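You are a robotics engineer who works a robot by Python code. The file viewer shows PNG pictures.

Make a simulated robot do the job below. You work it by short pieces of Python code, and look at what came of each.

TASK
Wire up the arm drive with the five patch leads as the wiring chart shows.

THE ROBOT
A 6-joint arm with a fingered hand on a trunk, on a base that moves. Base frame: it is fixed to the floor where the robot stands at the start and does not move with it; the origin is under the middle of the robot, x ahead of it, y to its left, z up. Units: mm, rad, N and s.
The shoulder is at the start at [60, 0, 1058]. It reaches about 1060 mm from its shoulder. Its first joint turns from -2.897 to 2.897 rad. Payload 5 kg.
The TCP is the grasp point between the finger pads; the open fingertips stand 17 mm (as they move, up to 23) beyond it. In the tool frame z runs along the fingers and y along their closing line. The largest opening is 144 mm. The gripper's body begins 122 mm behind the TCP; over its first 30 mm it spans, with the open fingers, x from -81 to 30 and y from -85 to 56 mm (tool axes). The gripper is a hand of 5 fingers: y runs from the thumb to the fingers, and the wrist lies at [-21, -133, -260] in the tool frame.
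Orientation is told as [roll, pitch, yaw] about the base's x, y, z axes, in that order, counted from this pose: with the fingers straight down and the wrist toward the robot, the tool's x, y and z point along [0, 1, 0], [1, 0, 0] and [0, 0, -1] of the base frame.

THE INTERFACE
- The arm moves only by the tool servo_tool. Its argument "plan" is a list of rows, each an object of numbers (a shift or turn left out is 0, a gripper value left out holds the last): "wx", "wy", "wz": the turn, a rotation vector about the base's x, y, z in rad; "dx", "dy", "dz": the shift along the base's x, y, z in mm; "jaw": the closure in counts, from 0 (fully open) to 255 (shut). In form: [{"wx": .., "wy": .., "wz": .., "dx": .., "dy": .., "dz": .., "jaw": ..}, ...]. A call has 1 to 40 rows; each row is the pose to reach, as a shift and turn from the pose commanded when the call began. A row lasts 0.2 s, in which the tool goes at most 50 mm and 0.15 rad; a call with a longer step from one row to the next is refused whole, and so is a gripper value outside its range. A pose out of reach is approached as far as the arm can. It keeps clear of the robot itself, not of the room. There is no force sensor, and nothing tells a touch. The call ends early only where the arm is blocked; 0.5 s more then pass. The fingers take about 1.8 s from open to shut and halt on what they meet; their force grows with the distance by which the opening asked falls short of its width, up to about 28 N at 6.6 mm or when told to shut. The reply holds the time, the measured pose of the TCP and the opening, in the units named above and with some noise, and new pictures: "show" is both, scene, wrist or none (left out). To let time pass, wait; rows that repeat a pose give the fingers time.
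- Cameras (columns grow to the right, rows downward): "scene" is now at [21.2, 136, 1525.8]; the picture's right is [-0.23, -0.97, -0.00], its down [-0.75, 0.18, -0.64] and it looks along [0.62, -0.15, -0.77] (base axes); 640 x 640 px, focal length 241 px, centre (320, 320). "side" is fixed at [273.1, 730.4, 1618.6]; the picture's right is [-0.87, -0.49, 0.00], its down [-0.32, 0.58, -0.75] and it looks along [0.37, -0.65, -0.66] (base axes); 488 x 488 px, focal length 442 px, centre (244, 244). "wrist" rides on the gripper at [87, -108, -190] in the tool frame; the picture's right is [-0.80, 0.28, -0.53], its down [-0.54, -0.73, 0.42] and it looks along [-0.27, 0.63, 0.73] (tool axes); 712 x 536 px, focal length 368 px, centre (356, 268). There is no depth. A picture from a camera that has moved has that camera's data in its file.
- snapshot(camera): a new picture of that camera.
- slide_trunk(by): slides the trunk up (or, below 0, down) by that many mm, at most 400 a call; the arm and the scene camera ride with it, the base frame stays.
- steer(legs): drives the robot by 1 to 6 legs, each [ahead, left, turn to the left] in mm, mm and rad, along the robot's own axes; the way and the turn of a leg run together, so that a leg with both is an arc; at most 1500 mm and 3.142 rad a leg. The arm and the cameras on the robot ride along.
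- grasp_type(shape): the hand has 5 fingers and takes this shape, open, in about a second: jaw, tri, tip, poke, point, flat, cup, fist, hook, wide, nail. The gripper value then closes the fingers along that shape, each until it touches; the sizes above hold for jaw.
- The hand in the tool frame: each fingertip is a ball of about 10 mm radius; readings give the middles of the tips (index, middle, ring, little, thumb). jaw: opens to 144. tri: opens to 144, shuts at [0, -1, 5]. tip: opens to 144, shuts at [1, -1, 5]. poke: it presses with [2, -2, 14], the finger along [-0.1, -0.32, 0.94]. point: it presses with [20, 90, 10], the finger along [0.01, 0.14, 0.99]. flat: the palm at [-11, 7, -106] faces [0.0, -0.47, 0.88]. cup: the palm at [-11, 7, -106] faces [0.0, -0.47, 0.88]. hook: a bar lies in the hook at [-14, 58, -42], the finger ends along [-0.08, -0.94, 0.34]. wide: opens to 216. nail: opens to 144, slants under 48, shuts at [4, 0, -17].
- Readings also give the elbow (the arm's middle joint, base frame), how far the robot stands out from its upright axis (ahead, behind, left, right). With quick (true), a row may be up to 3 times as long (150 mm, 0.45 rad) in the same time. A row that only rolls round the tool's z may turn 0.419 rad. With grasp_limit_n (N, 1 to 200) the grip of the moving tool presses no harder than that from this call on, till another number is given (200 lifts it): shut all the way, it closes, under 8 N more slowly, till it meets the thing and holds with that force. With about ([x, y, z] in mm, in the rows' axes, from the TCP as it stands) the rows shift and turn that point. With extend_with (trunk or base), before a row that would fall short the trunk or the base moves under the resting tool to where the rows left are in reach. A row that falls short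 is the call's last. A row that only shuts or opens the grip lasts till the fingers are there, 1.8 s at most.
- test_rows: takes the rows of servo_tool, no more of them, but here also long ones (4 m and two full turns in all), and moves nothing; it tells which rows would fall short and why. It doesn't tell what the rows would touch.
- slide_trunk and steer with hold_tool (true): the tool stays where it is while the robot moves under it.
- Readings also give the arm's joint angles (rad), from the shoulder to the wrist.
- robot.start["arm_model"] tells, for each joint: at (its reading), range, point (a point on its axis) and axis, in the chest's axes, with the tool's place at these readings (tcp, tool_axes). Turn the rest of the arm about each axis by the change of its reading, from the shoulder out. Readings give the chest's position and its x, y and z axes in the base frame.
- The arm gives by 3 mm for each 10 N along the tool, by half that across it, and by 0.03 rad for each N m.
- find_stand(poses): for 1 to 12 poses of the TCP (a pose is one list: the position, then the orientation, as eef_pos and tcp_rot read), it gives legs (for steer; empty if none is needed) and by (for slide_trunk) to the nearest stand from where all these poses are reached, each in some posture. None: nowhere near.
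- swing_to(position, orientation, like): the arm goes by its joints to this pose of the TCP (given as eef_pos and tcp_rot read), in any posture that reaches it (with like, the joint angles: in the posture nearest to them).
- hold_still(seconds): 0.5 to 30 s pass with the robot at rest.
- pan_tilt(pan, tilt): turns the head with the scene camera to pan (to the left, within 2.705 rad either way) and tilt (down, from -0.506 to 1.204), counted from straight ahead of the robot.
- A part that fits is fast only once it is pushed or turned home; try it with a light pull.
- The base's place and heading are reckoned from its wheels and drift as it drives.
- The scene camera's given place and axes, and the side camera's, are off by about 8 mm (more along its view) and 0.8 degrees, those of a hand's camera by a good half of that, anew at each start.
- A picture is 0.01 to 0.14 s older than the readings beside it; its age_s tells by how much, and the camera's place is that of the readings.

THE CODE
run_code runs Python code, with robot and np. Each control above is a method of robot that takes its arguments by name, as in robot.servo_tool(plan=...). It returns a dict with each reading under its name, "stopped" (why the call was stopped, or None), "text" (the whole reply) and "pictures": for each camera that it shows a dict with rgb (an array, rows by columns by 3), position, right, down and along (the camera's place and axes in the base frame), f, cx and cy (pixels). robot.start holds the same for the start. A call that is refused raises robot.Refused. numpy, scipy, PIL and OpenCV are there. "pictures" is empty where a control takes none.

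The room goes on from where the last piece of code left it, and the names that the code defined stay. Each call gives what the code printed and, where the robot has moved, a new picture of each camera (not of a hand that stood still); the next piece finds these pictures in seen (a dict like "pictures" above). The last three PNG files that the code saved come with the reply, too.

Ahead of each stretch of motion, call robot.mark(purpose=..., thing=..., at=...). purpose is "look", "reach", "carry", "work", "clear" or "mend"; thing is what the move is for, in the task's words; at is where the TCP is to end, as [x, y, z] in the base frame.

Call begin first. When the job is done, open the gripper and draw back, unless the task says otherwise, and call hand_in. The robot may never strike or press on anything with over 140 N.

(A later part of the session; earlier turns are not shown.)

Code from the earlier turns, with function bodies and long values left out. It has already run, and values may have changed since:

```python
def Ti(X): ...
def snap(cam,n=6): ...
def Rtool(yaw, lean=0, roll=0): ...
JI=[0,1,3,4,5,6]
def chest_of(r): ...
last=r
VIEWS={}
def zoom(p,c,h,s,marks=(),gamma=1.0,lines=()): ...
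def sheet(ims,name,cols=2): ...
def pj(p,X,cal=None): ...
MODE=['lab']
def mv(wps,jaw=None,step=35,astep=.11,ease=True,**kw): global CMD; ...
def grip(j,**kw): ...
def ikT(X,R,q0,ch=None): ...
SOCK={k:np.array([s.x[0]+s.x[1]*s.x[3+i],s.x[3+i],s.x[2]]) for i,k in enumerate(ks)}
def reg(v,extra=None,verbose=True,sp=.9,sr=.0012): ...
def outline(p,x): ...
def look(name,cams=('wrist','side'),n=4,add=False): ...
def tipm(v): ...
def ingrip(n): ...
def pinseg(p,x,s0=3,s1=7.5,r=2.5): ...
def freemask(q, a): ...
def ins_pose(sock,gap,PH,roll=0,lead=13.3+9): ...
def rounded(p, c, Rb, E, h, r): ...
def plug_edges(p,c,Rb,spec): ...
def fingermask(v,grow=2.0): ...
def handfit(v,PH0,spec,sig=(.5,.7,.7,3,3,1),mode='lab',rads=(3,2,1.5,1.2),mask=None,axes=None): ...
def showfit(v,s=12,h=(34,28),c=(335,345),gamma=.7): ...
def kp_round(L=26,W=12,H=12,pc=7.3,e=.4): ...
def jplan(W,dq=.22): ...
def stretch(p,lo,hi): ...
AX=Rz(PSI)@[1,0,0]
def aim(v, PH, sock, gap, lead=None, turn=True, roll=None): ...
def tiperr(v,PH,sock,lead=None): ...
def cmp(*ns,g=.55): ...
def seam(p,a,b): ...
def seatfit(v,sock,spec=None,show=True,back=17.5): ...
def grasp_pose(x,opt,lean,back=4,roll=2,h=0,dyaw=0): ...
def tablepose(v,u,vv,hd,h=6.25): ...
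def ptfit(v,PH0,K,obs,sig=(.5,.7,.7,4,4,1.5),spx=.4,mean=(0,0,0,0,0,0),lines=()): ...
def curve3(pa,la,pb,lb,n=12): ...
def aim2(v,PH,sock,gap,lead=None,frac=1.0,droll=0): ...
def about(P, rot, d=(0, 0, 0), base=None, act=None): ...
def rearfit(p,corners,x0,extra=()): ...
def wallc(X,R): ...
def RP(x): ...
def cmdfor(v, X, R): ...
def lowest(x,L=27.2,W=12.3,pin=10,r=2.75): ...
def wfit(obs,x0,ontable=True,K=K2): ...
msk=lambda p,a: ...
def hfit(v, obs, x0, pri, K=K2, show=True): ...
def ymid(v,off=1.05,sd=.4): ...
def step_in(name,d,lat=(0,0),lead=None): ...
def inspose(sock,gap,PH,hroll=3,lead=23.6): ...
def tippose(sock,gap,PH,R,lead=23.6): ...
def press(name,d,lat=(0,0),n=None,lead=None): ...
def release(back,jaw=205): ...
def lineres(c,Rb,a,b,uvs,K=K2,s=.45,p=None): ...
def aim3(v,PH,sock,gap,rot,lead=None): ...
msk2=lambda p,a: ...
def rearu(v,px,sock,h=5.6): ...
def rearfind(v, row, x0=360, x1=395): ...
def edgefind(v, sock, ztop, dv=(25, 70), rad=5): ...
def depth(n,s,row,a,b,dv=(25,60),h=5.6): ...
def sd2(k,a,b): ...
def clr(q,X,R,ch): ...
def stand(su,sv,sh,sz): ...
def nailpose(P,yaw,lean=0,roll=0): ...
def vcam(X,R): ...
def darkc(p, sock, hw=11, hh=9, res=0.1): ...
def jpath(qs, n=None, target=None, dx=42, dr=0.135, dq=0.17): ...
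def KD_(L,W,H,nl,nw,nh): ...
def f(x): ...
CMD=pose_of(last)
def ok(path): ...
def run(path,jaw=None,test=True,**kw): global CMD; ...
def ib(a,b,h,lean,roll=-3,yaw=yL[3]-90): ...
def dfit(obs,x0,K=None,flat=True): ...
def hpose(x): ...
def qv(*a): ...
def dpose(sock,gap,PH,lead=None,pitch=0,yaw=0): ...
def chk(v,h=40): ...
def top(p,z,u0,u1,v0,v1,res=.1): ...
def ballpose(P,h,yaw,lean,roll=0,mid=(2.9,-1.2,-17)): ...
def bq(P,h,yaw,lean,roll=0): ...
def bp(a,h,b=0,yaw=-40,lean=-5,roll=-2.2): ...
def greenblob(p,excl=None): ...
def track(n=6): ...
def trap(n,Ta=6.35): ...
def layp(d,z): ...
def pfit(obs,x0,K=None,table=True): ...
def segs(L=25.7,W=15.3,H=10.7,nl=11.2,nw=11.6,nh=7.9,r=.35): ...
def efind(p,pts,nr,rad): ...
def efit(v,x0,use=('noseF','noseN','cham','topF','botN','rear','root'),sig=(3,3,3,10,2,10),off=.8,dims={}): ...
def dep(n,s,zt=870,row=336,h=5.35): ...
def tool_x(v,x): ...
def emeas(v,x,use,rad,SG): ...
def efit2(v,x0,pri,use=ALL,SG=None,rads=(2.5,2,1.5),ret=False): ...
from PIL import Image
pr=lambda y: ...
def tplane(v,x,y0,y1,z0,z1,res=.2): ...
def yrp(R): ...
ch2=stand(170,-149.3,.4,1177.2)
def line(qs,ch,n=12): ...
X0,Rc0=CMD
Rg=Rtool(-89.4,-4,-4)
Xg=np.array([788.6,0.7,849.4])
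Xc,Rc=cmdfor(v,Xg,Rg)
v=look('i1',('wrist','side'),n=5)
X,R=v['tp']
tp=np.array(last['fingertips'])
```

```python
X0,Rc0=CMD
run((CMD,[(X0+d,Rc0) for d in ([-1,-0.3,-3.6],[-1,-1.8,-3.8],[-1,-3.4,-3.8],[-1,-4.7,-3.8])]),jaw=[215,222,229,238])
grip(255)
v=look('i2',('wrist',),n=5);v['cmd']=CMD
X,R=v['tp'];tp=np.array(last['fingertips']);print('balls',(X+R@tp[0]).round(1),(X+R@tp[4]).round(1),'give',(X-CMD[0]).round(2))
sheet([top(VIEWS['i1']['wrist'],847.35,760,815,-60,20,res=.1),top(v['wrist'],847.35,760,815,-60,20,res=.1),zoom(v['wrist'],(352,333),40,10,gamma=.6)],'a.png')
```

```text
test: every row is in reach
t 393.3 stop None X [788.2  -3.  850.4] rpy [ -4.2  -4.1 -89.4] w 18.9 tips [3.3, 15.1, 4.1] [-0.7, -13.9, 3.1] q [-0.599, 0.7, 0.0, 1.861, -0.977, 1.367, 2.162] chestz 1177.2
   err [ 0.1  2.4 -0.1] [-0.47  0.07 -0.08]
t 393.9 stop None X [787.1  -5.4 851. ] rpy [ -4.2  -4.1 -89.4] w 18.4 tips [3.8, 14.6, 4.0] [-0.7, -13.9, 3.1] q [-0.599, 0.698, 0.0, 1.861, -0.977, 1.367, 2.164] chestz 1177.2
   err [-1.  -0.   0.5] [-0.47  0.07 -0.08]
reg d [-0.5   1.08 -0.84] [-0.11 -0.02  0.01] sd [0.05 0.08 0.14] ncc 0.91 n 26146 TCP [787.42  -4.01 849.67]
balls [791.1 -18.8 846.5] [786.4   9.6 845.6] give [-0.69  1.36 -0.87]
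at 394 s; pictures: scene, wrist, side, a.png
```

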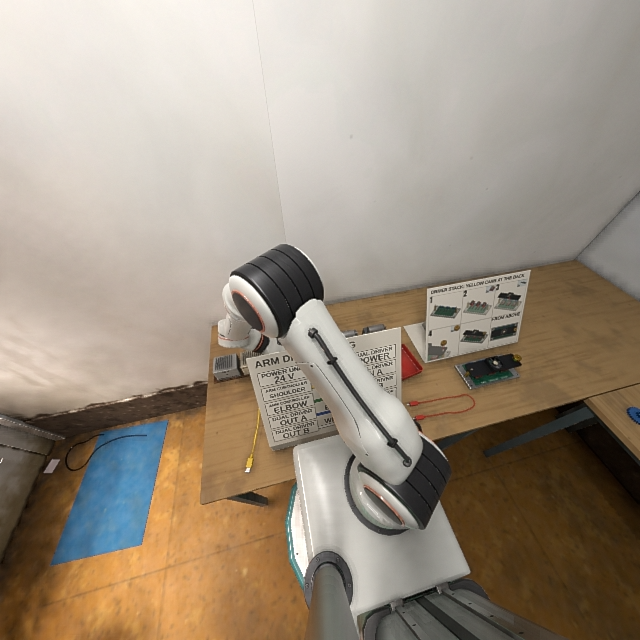

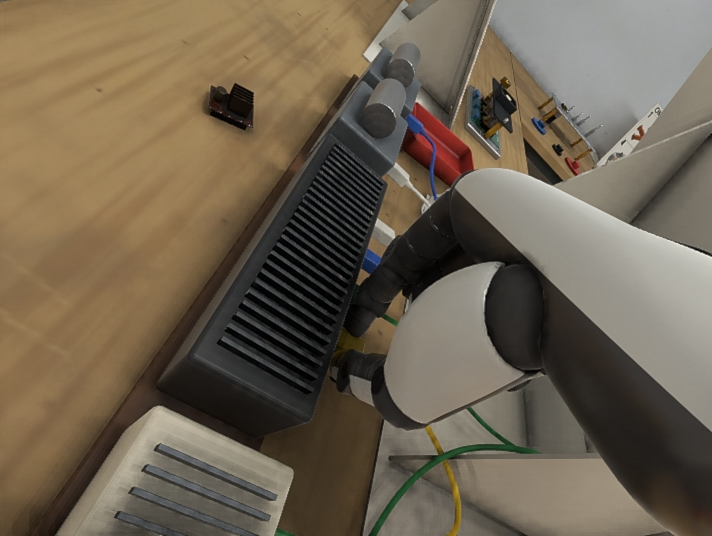

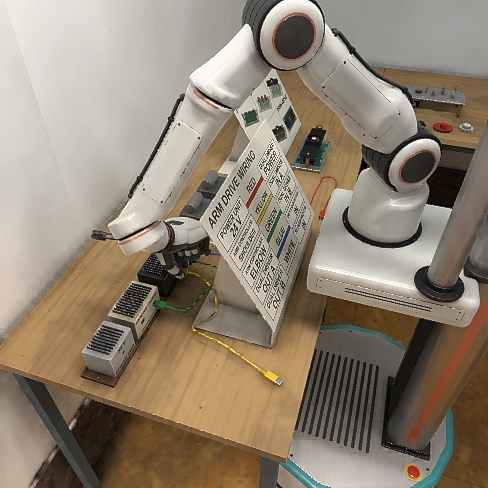

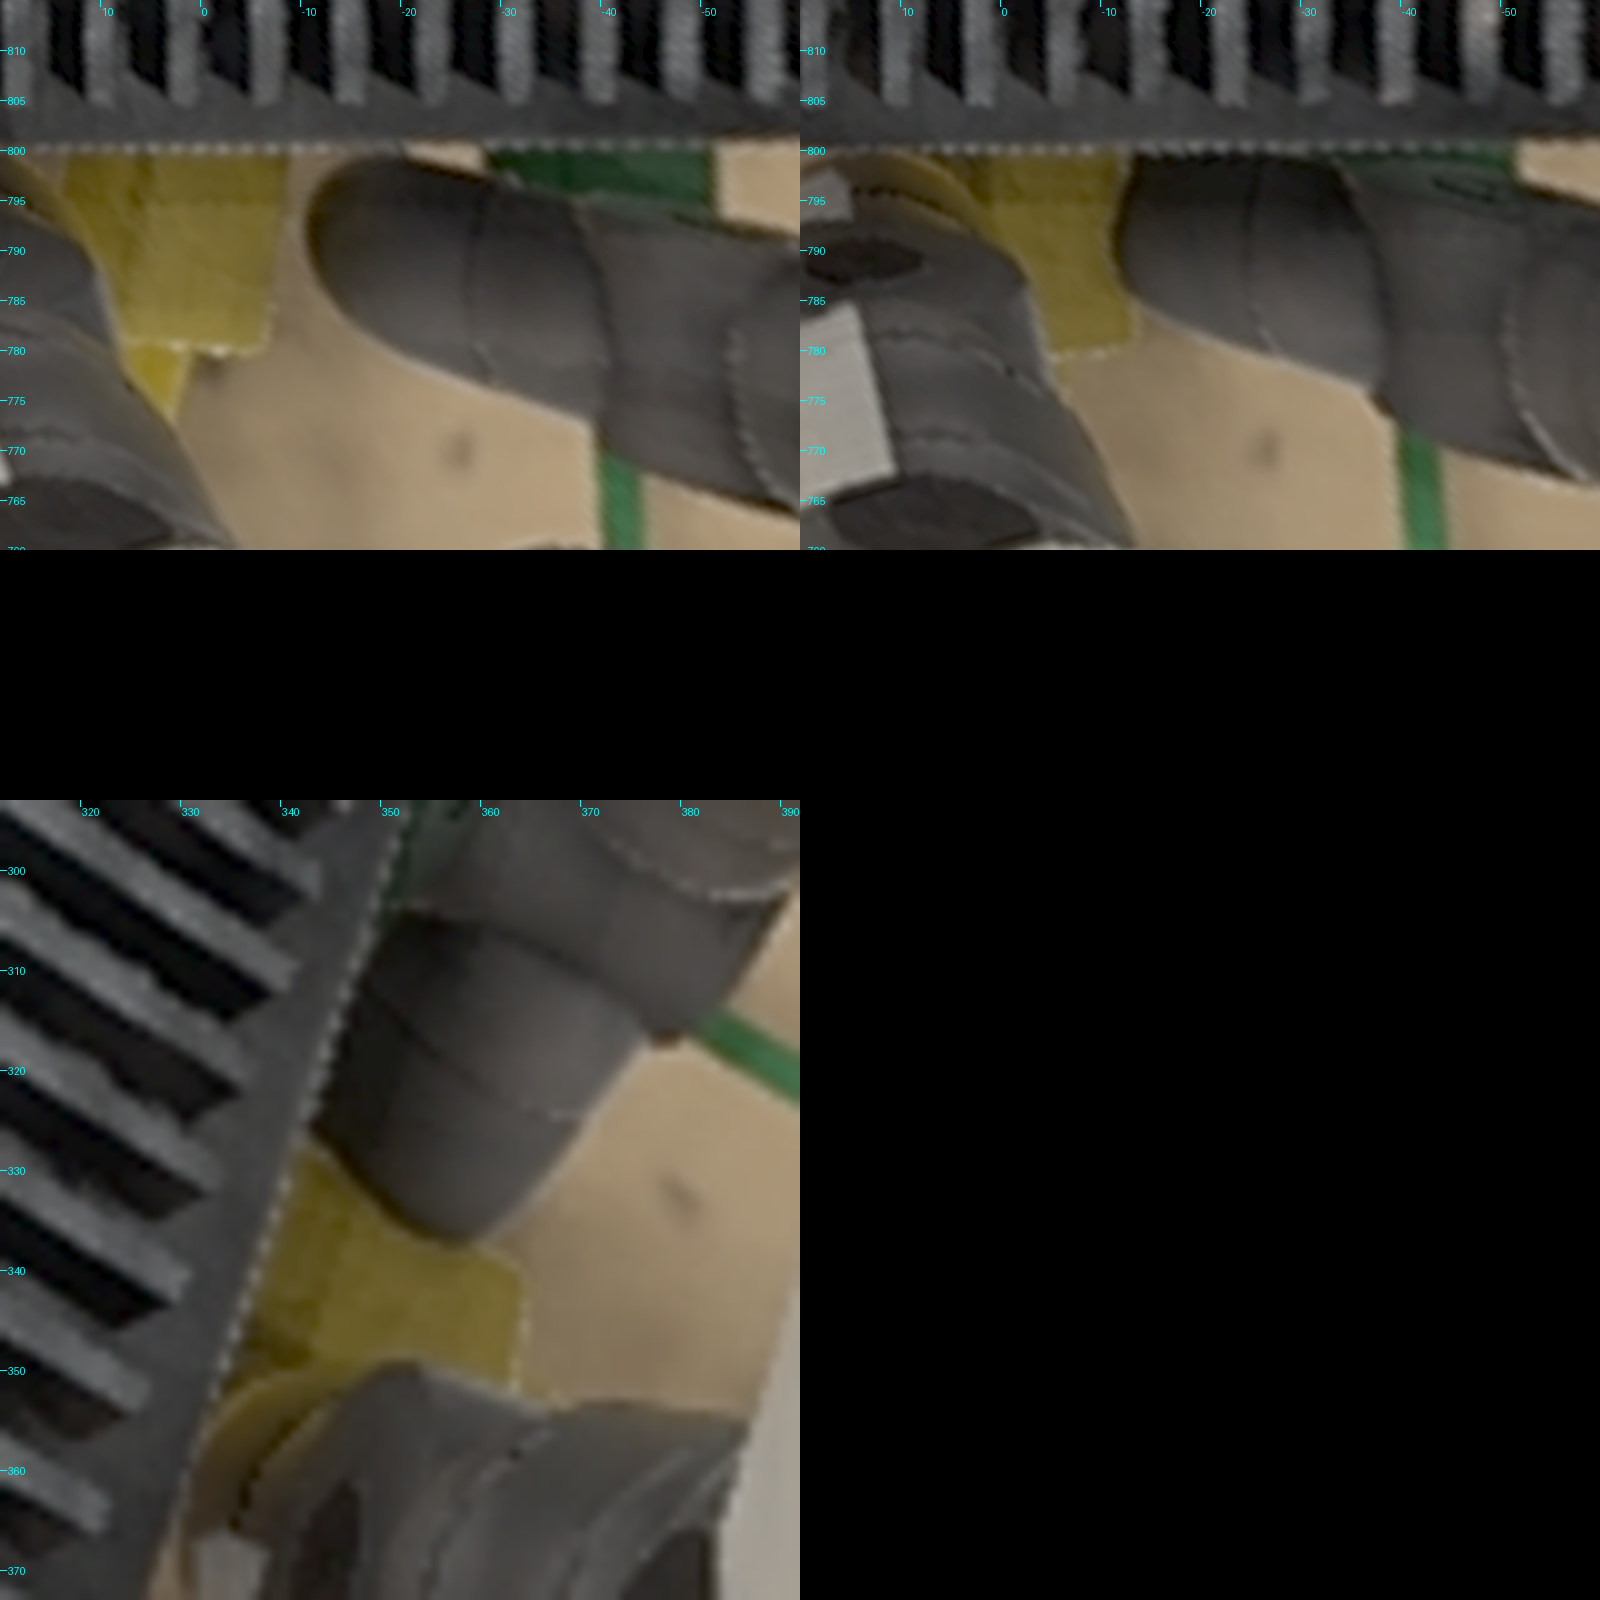

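```python
def rearw(k,s,rows=(345,347,349),a=354,b=378,h=5.35,dv=(15,45)):
    w=VIEWS[k];MODE[0]='chroma';r=[rearu(w,rearfind(w,row,a,b),SOCK[s],h) for row in rows]
    print(k,'rear',r,'TCP',(w['tp'][0]-SOCK[s]).round(2),'give',(w['tp'][0]-w['cmd'][0]).round(2),'edge',edgefind(w,SOCK[s],868,dv))
rearw('i2','inA',(342,345,348),b=372)
v=press('i3',4.6,(1.2,0))
rearw('i3','inA',(342,345,348),b=372)
sheet([top(VIEWS['i2']['wrist'],847.35,760,815,-60,20,res=.1),top(v['wrist'],847.35,760,815,-60,20,res=.1)],'a.png')
```

```text
i2 rear [29.35, 29.68, 29.87] TCP [-22.47  -0.09   7.68] give [-0.69  1.36 -0.87] edge (-0.09, 0.7)
test: every row is in reach
t 394.7 stop None X [787.6  -5.3 849.2] rpy [ -4.2  -4.1 -89.5] w 17.1 tips [3.3, 16.0, 3.9] [-1.2, -14.6, 2.8] q [-0.597, 0.705, 0.0, 1.852, -0.979, 1.372, 2.157] chestz 1178.2
   err [-5.1 -1.2 -1.3] [-0.53  0.07 -0.2 ]
reg d [ 0.18  0.5  -0.34] [-0.1  -0.01 -0.03] sd [0.04 0.07 0.13] ncc 0.92 n 26359 TCP [788.37  -3.93 848.96]
>> i3 tip [ 9.35 -2.62  4.08] give [-4.34  0.19 -1.57] [-0.6  0.1 -0.2]
i3 rear [28.56, 28.94, 29.14] TCP [-21.52  -0.01   6.97] give [-4.34  0.19 -1.57] edge (-0.29, 0.35)
at 395 s; pictures: scene, wrist, side, a.png
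```

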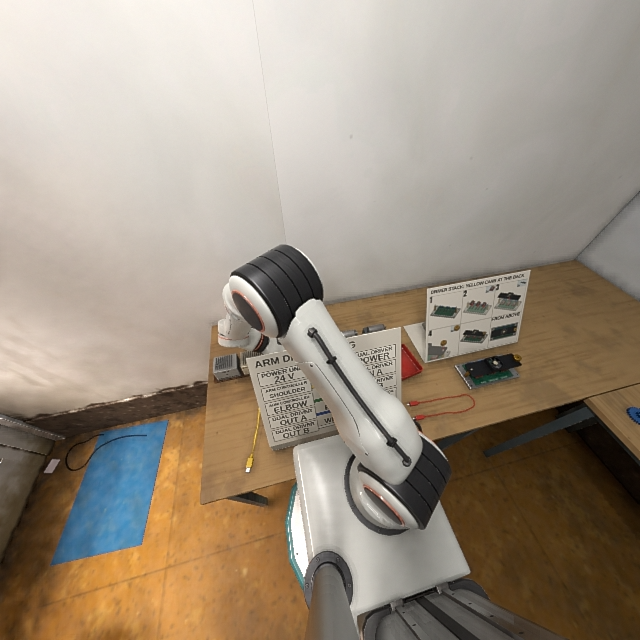

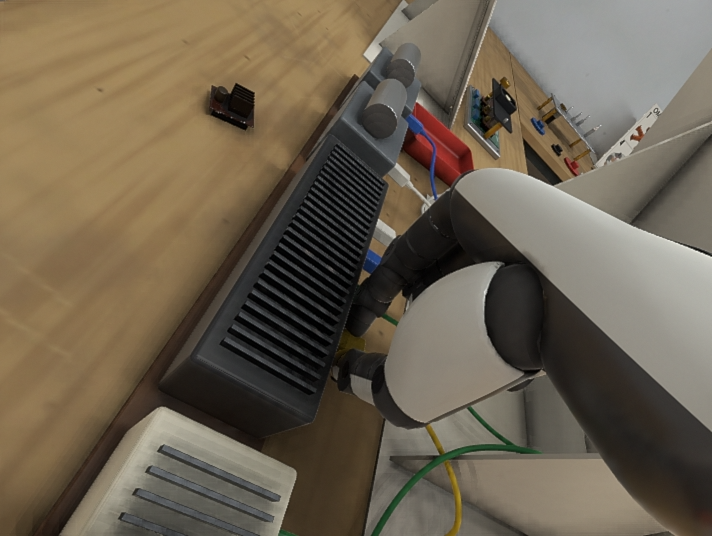

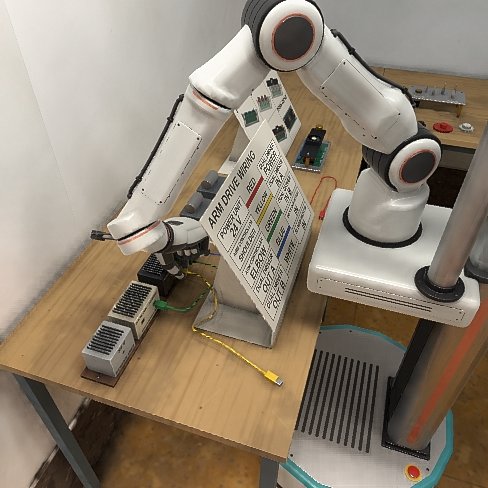

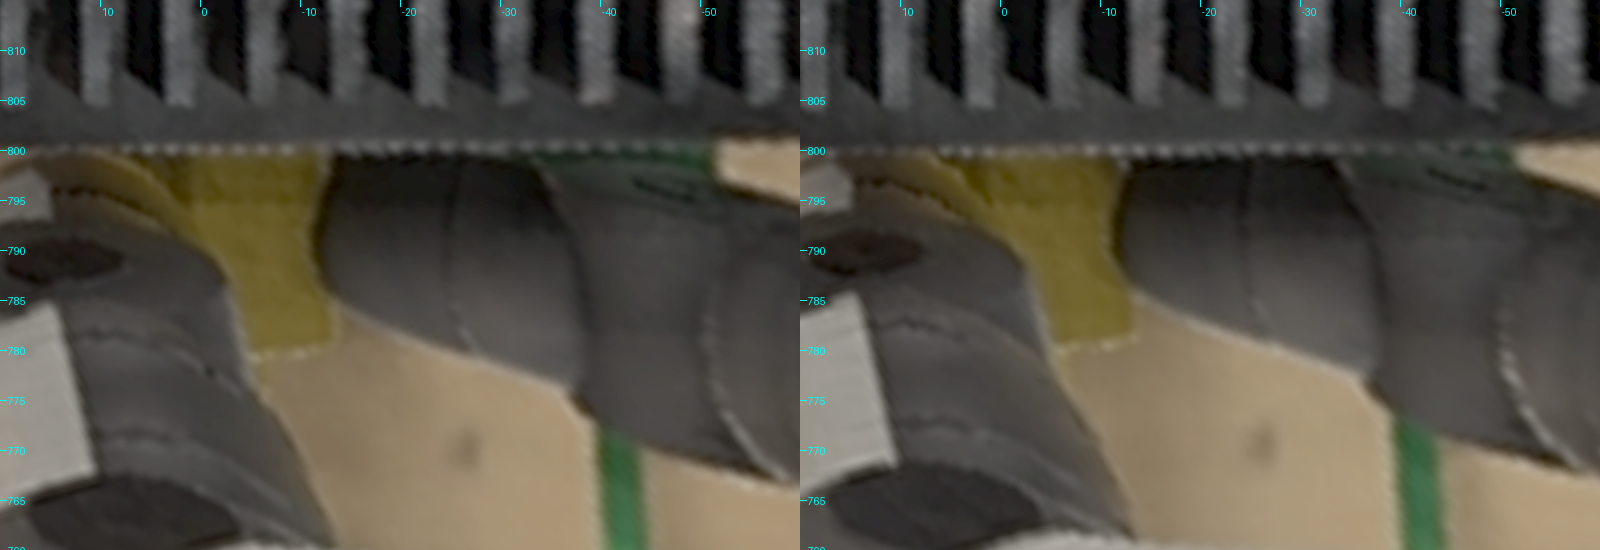

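```python
P=np.array([789.5,-4.3,845.])
Xn,Rn=about(P,(0,0,-5),(0.9,0.9,0.3),act=v['tp'][0])
mv([(Xn,Rn)],step=2,astep=.035,ease=False)
v=look('i4',('wrist',),n=5);v['cmd']=CMD;rearw('i4','inA',(342,345,348),b=372)
g=(v['tp'][0]-CMD[0])[0]
v=press('i5',g-1.6,(0,-0.4),n=4);rearw('i5','inA',(342,345,348),b=372)
sheet([top(VIEWS['i4']['wrist'],847.35,760,815,-60,20,res=.1),top(v['wrist'],847.35,760,815,-60,20,res=.1)],'a.png')
```

```text
test: every row is in reach
t 395.6 stop None X [789.4  -3.1 850.2] rpy [ -4.4  -4.  -94.1] w 17.3 tips [3.3, 16.0, 3.9] [-0.6, -13.9, 3.0] q [-0.583, 0.724, 0.0, 1.812, -0.946, 1.421, 2.159] chestz 1178.1
   err [-4.2  0.  -0.6] [-0.39  0.33  0.14]
reg d [ 0.15  0.26 -0.87] [-0.1  -0.04  0.11] sd [0.05 0.08 0.16] ncc 0.91 n 24570 TCP [789.54  -2.81 849.37]
i4 rear [28.37, 28.55, 28.88] TCP [-20.35   1.11   7.38] give [-4.1   0.31 -1.47] edge (-0.07, 0.93)
test: every row is in reach
t 396.7 stop None X [788.2  -2.5 849.5] rpy [ -4.2  -3.9 -94.4] w 17.2 tips [4.0, 14.7, 3.8] [2.3, -15.7, 2.7] q [-0.586, 0.721, 0.0, 1.819, -0.941, 1.415, 2.169] chestz 1177.9
   err [ 0.3  0.6 -0.9] [-0.29  0.09 -0.13]
reg d [ 0.05  0.74 -0.54] [-0.08 -0.05  0.05] sd [0.05 0.08 0.16] ncc 0.91 n 24288 TCP [787.77  -1.91 849.16]
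>> i5 tip [ 8.43 -3.19  4.29] give [-0.17  1.27 -1.27] [-0.38  0.09 -0.05]
i5 rear [28.32, 28.14, 28.74] TCP [-22.12   2.01   7.17] give [-0.17  1.27 -1.27] edge (-0.0, 0.53)
at 397 s; pictures: scene, wrist, side, a.png
```

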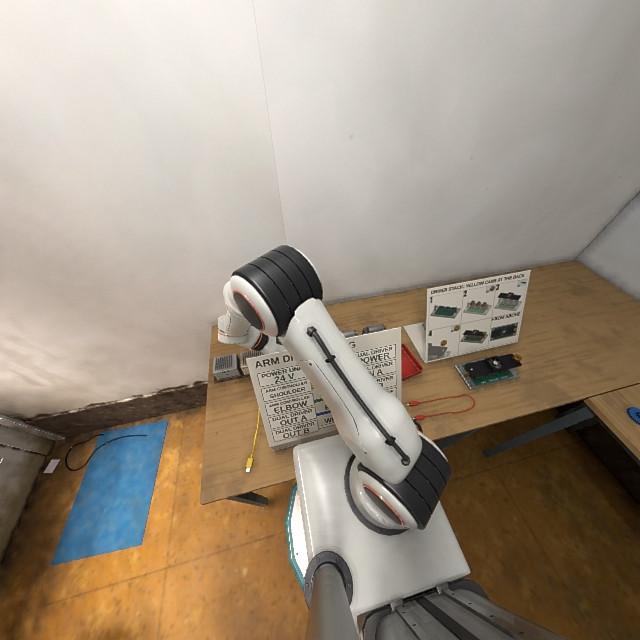

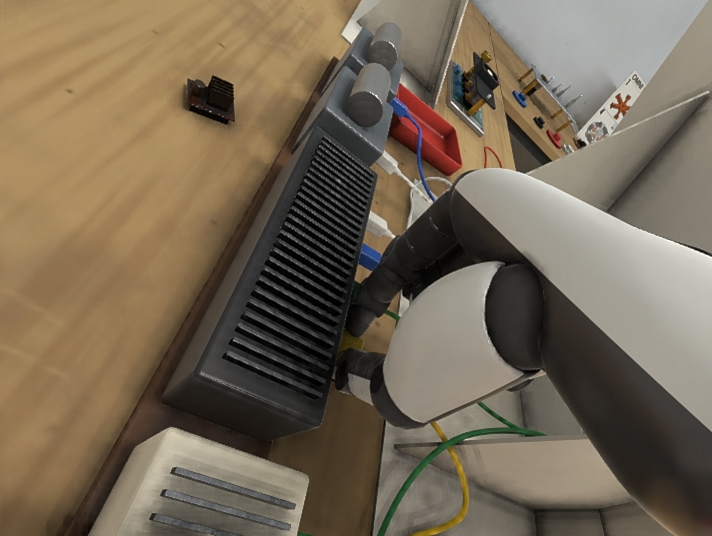

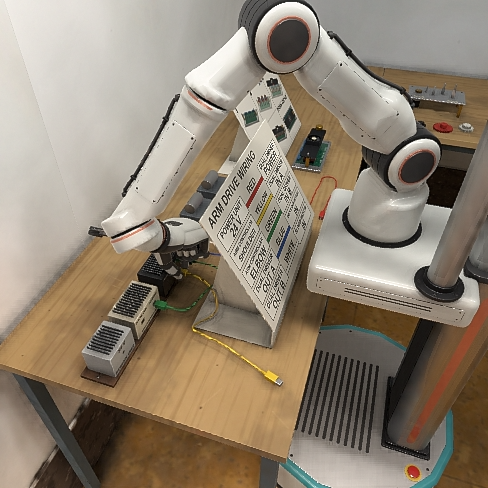

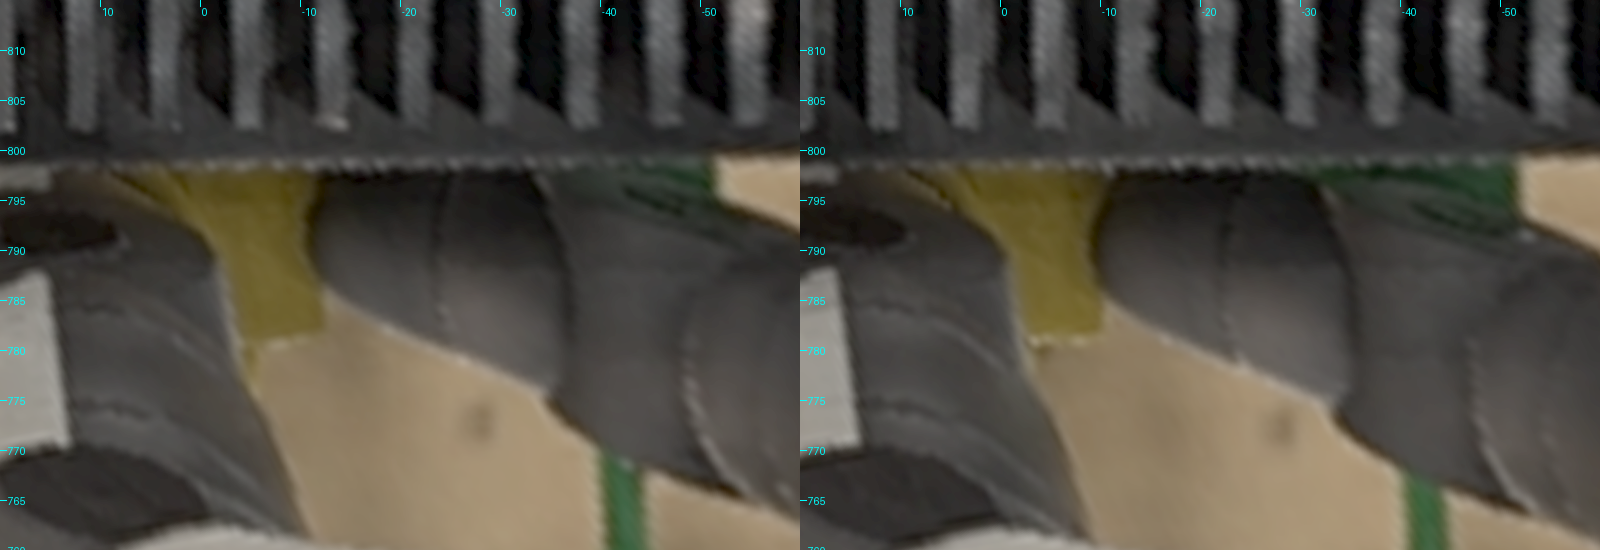

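```python
robot.mark(purpose='clear',thing='yellow lead plug in DRIVER IN A',at=list(map(float,Ti([787,0,890]))))
run((CMD,[(CMD[0]+[0.5,-0.2,0.5],CMD[1])]),jaw=240)
grip(220)
X0,Rc0=CMD
mv([(X0+[0,0,6],Rc0),(X0+[-1,0,22],Rc0),(np.array([787,8,897.]),Rtool(-88,-3,-3))],step=15)
v=look('i6',('wrist',),n=5);v['cmd']=CMD
sheet([top(VIEWS['h4']['wrist'],847.35,760,815,-145,20,res=.1),top(v['wrist'],847.35,760,815,-145,20,res=.1)],'a.png',1)
```

```text
t 397.1 stop None X [788.1  -2.4 849.7] rpy [ -4.2  -3.9 -94.4] w 17.2 tips [4.0, 14.7, 3.8] [2.3, -15.7, 2.7] q [-0.586, 0.721, 0.0, 1.819, -0.941, 1.417, 2.168] chestz 1177.9
   err [-0.3  1.  -1.2] [-0.29  0.09 -0.13]
t 397.8 stop None X [788.7  -2.6 849.8] rpy [ -4.2  -3.9 -94.4] w 21.0 tips [4.7, 16.8, 5.1] [1.3, -17.7, 3.5] q [-0.585, 0.721, 0.0, 1.817, -0.941, 1.417, 2.168] chestz 1177.9
   err [ 0.2  0.7 -1.1] [-0.29  0.09 -0.13]
test: every row is in reach
t 399.1 stop None X [787.    8.9 896.3] rpy [ -3.   -3.6 -87.9] w 20.1 tips [1.3, 20.2, 5.9] [0.2, -21.3, 3.9] q [-0.628, 0.595, 0.0, 1.883, -0.99, 1.435, 2.107] chestz 1177.9
   err [-0.   0.9 -0.7] [-0.56 -0.05 -0.05]
reg d [-1.01  1.28 -0.66] [-0.06  0.01 -0.16] sd [0.05 0.07 0.11] ncc 0.9 n 30076 TCP [785.99  10.31 895.74]
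at 399 s; pictures: scene, wrist, side, a.png
```

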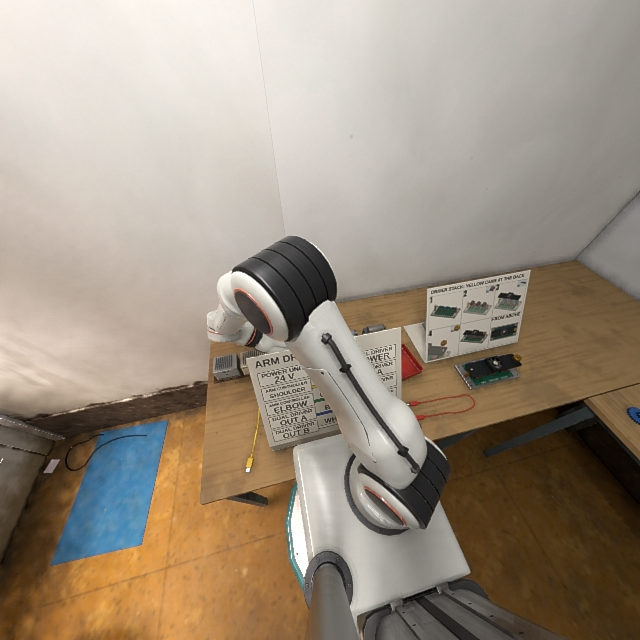

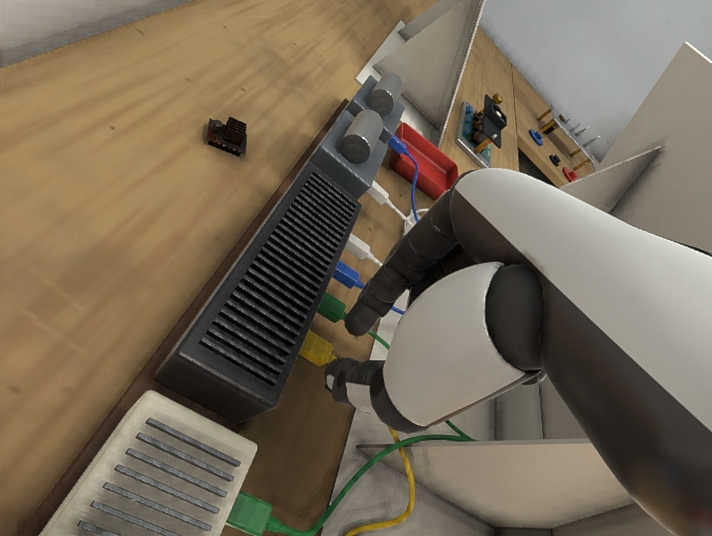

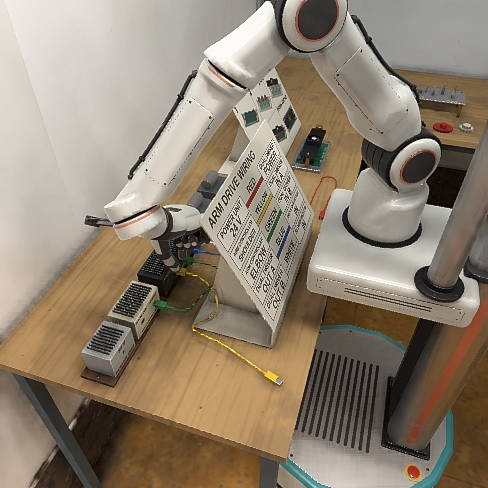

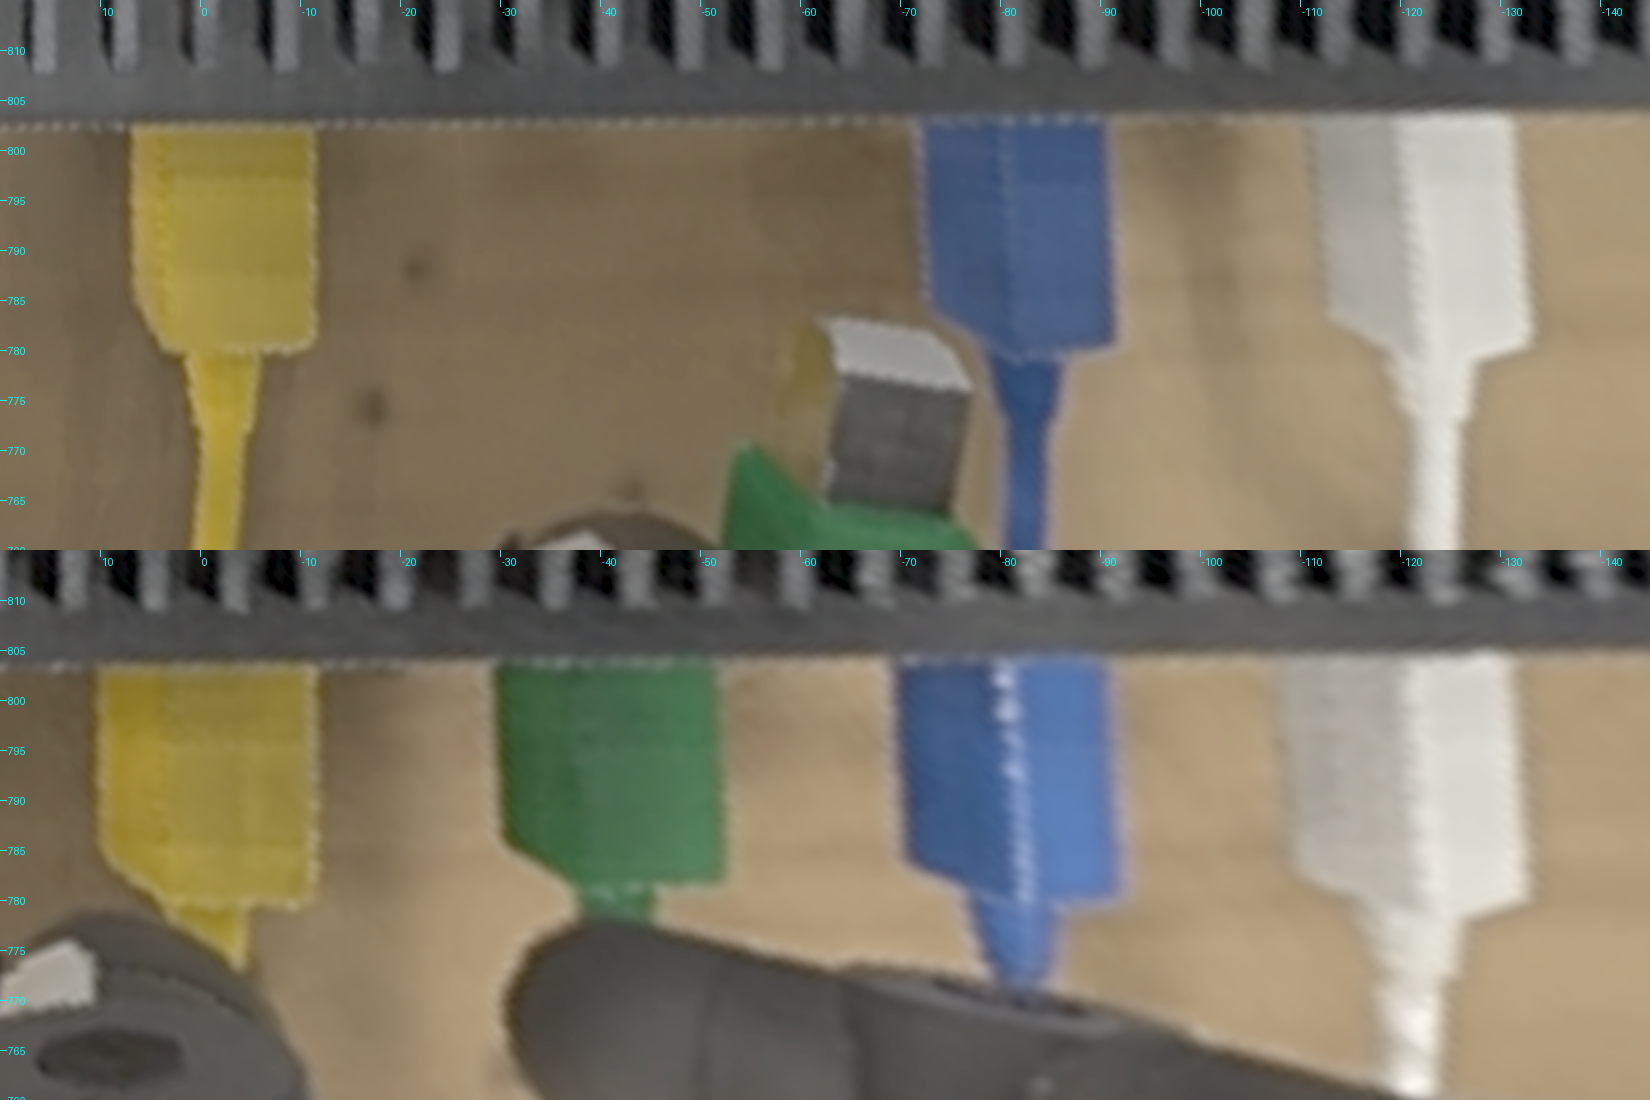

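```python
for X,yw in [([775,170,915],-45),([765,195,915],-35),([755,215,915],-25),([735,250,925],-5)]:
    R=Rtool(yw,0,0);p=vcam(X,R);q,e=ikT(X,R,qv(-.93,.5,1.92,-1.12,1.14,1.93))
    print(X,yw,p['CM'][0].round(),[pj(p,SOCK[k]).round() for k in ('elbow','inA','inB','outA','outB','m1')],q[JI].round(2),clr(q,np.array(X,float),R,chest_of(last))['chart1'],clr(q,np.array(X,float)-[130,0,0],R,ch2)['chart1'],clr(q,np.array(X,float)-[65,0,0],R,stand(235,-149.3,.4,1177))['chart1'])
Image.fromarray(VIEWS['f1']['wrist']['rgb']).save('a.png')
```

```text
[775, 170, 915] -45 [ 759.  314. 1113.] [array([351., 314.]), array([429., 292.]), array([450., 286.]), array([469., 280.]), array([486., 275.]), array([522., 264.])] [-0.91  0.51  1.93 -1.12  1.14  1.96] (309, 149, 101, 213) (421, 207, 71, 202) (365, 170, 74, 199)
[765, 195, 915] -35 [ 724.  334. 1113.] [array([378., 313.]), array([454., 307.]), array([476., 306.]), array([496., 304.]), array([513., 303.]), array([551., 300.])] [-0.95  0.5   1.97 -1.16  1.05  1.93] (309, 158, 109, 223) (421, 225, 91, 229) (365, 185, 88, 219)
[755, 215, 915] -25 [ 691.  345. 1113.] [array([402., 320.]), array([478., 330.]), array([500., 332.]), array([520., 335.]), array([538., 337.]), array([579., 342.])] [-0.98  0.47  2.01 -1.21  0.95  1.9 ] (309, 163, 115, 230) (421, 236, 107, 249) (365, 194, 100, 233)
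[735, 250, 925] -5 [ 630.  350. 1123.] [array([439., 358.]), array([512., 395.]), array([535., 407.]), array([557., 418.]), array([577., 428.]), array([624., 452.])] [-1.01  0.4   2.08 -1.3   0.75  1.82] (309, 168, 125, 239) (421, 252, 136, 281) (365, 206, 122, 255)
at 399 s; pictures: a.png
```

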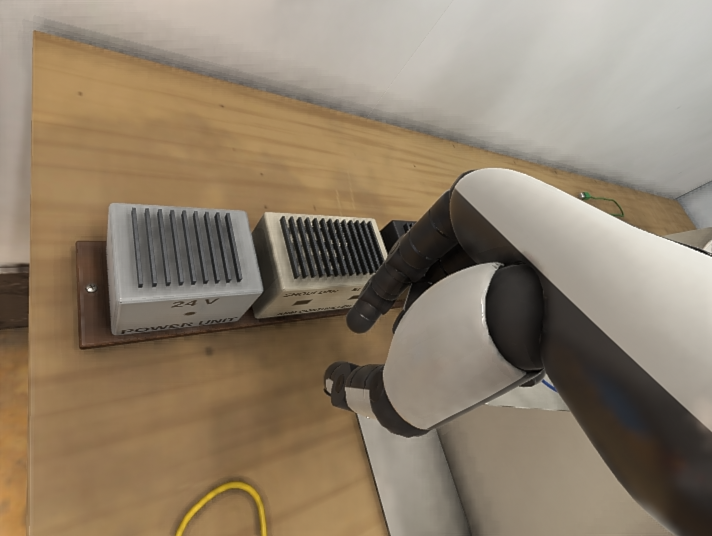

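```python
robot.mark(purpose='reach',thing='loose plug of the yellow lead',at=list(map(float,Ti([517,181,794]))))
W=[(np.array([795,70,925.]),Rtool(-78,0,-2)),(np.array([775,185,925.]),Rtool(-42,0,0)),(np.array([735,250,925.]),Rtool(-5,0,0))]
mv(W,step=42,astep=.13)
v=look('j0',('wrist','side'),n=8);v['cmd']=CMD
print(last['text'])
p=v['side']
sheet([top(p,847.35,760,830,-145,130,res=.2),top(VIEWS['i6']['wrist'],847.35,760,830,-145,130,res=.2)],'a.png',1)
```

```text
test: every row is in reach
t 402.4 stop None X [733.1 252.2 924.5] rpy [ 0.2 -0.2 -4.8] w 20.4 tips [0.7, 19.2, 6.1] [0.2, -21.3, 3.9] q [-1.012, 0.405, 0.0, 2.082, -1.306, 0.75, 1.827] chestz 1177.8
   err [-1.9  2.2 -0.5] [ 0.15 -0.24  0.25]
reg d [0.37 0.15 0.79] [-0.03  0.14 -0.13] sd [0.08 0.15 0.24] ncc 0.82 n 12595 TCP [733.94 252.14 925.76]
time_s: 402.4
eef_pos: [671.5, 387.4, 924.5]
tcp_rot: [0.003, -0.004, 0.109]
width: 20.4
shape: tip
fingertips: [[0.7, 19.2, 6.1], [-13.8, -4.5, -66.9], [-34.9, -9.8, -79.7], [-50.6, -10.3, -88.2], [0.2, -21.3, 3.9]]
joint angles: [-1.012, 0.405, 0.0, 2.082, -1.306, 0.75, 1.827]
elbow: [442.5, 89.3, 1489.4]
joints allow a turn about the tool's z of: [2.793, -0.698]
trunk travel left (down, up): [-587.0, 3.0]
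robot x, y, heading: [318.6, -88.7, 0.199]
stands out: [497.0, 319.0, 514.0, 319.0]
chest position: [322.4, -87.5, 1177.8]
chest axes: [[0.9801, 0.1987, -0.0005], [-0.1987, 0.9801, -0.0016], [0.0001, 0.0017, 1.0]]
head pan, tilt: [-0.23, 0.88]
at 402 s; pictures: scene, wrist, side, a.png
```

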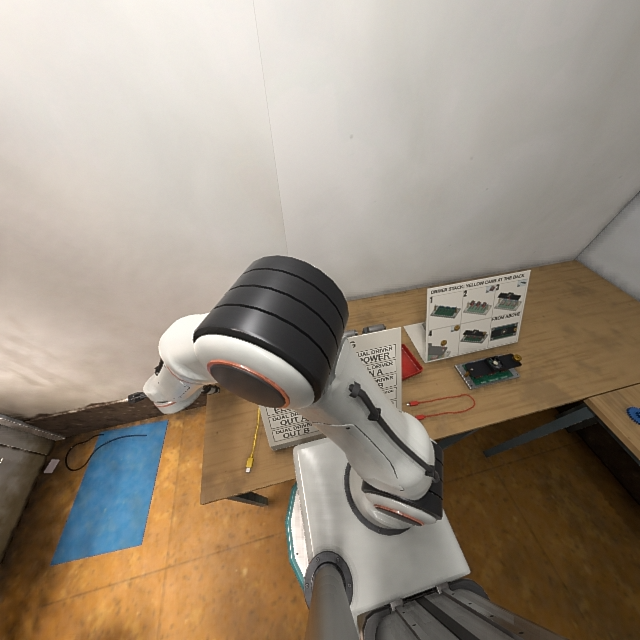

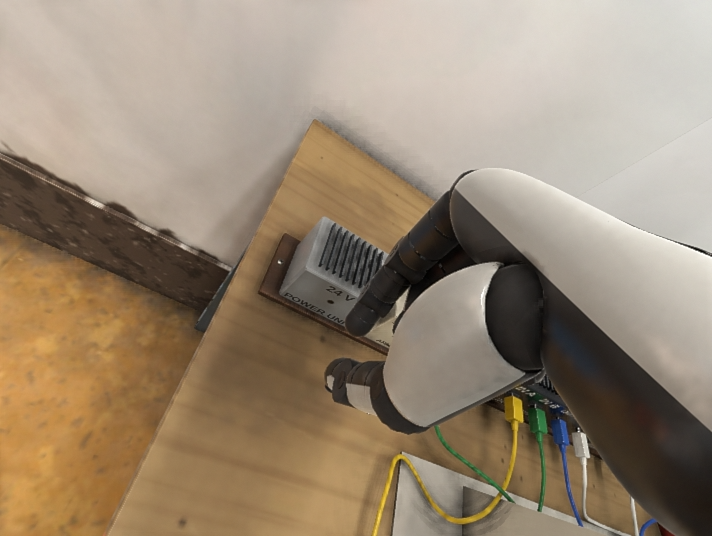

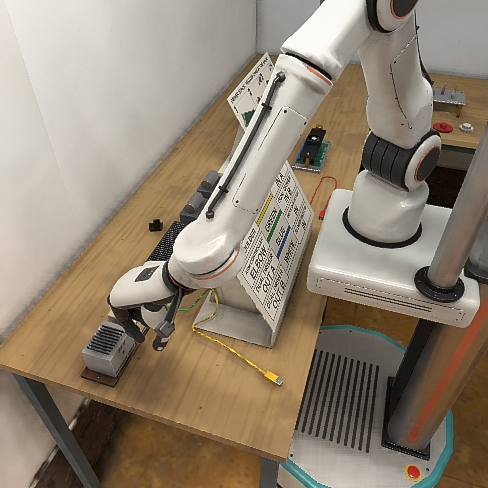

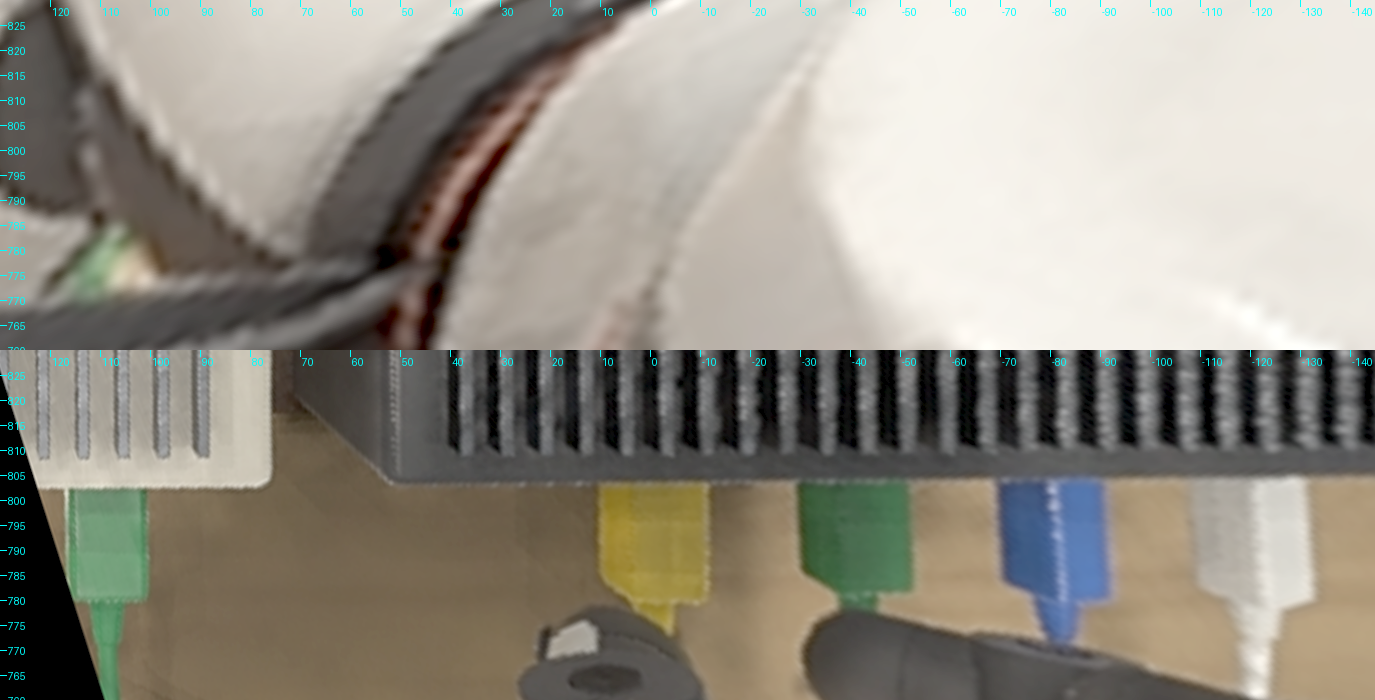

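```python
w=snap('wrist',14);w['CM']=v['wrist']['CM'];v['wrist']['rgb']=w['rgb']
sheet([top(w,847.35,765,825,-140,25,res=.1),top(VIEWS['i6']['wrist'],847.35,765,825,-140,25,res=.1)],'a.png',1)
zoom(w,(545,420),(55,40),14,gamma=.7,marks=[pj(w,SOCK[k]-AX*d+[0,s*7.65,5.35]) for k in ('inA','inB') for d in (3.5,29.2) for s in (-1,1)]).save('b.png')
print(w['CM'][0],VIEWS['i6']['wrist']['CM'][0])
```

```text
[ 628.83  352.07 1123.78] [ 882.72  138.52 1081.36]
at 402 s; pictures: a.png, b.png
```

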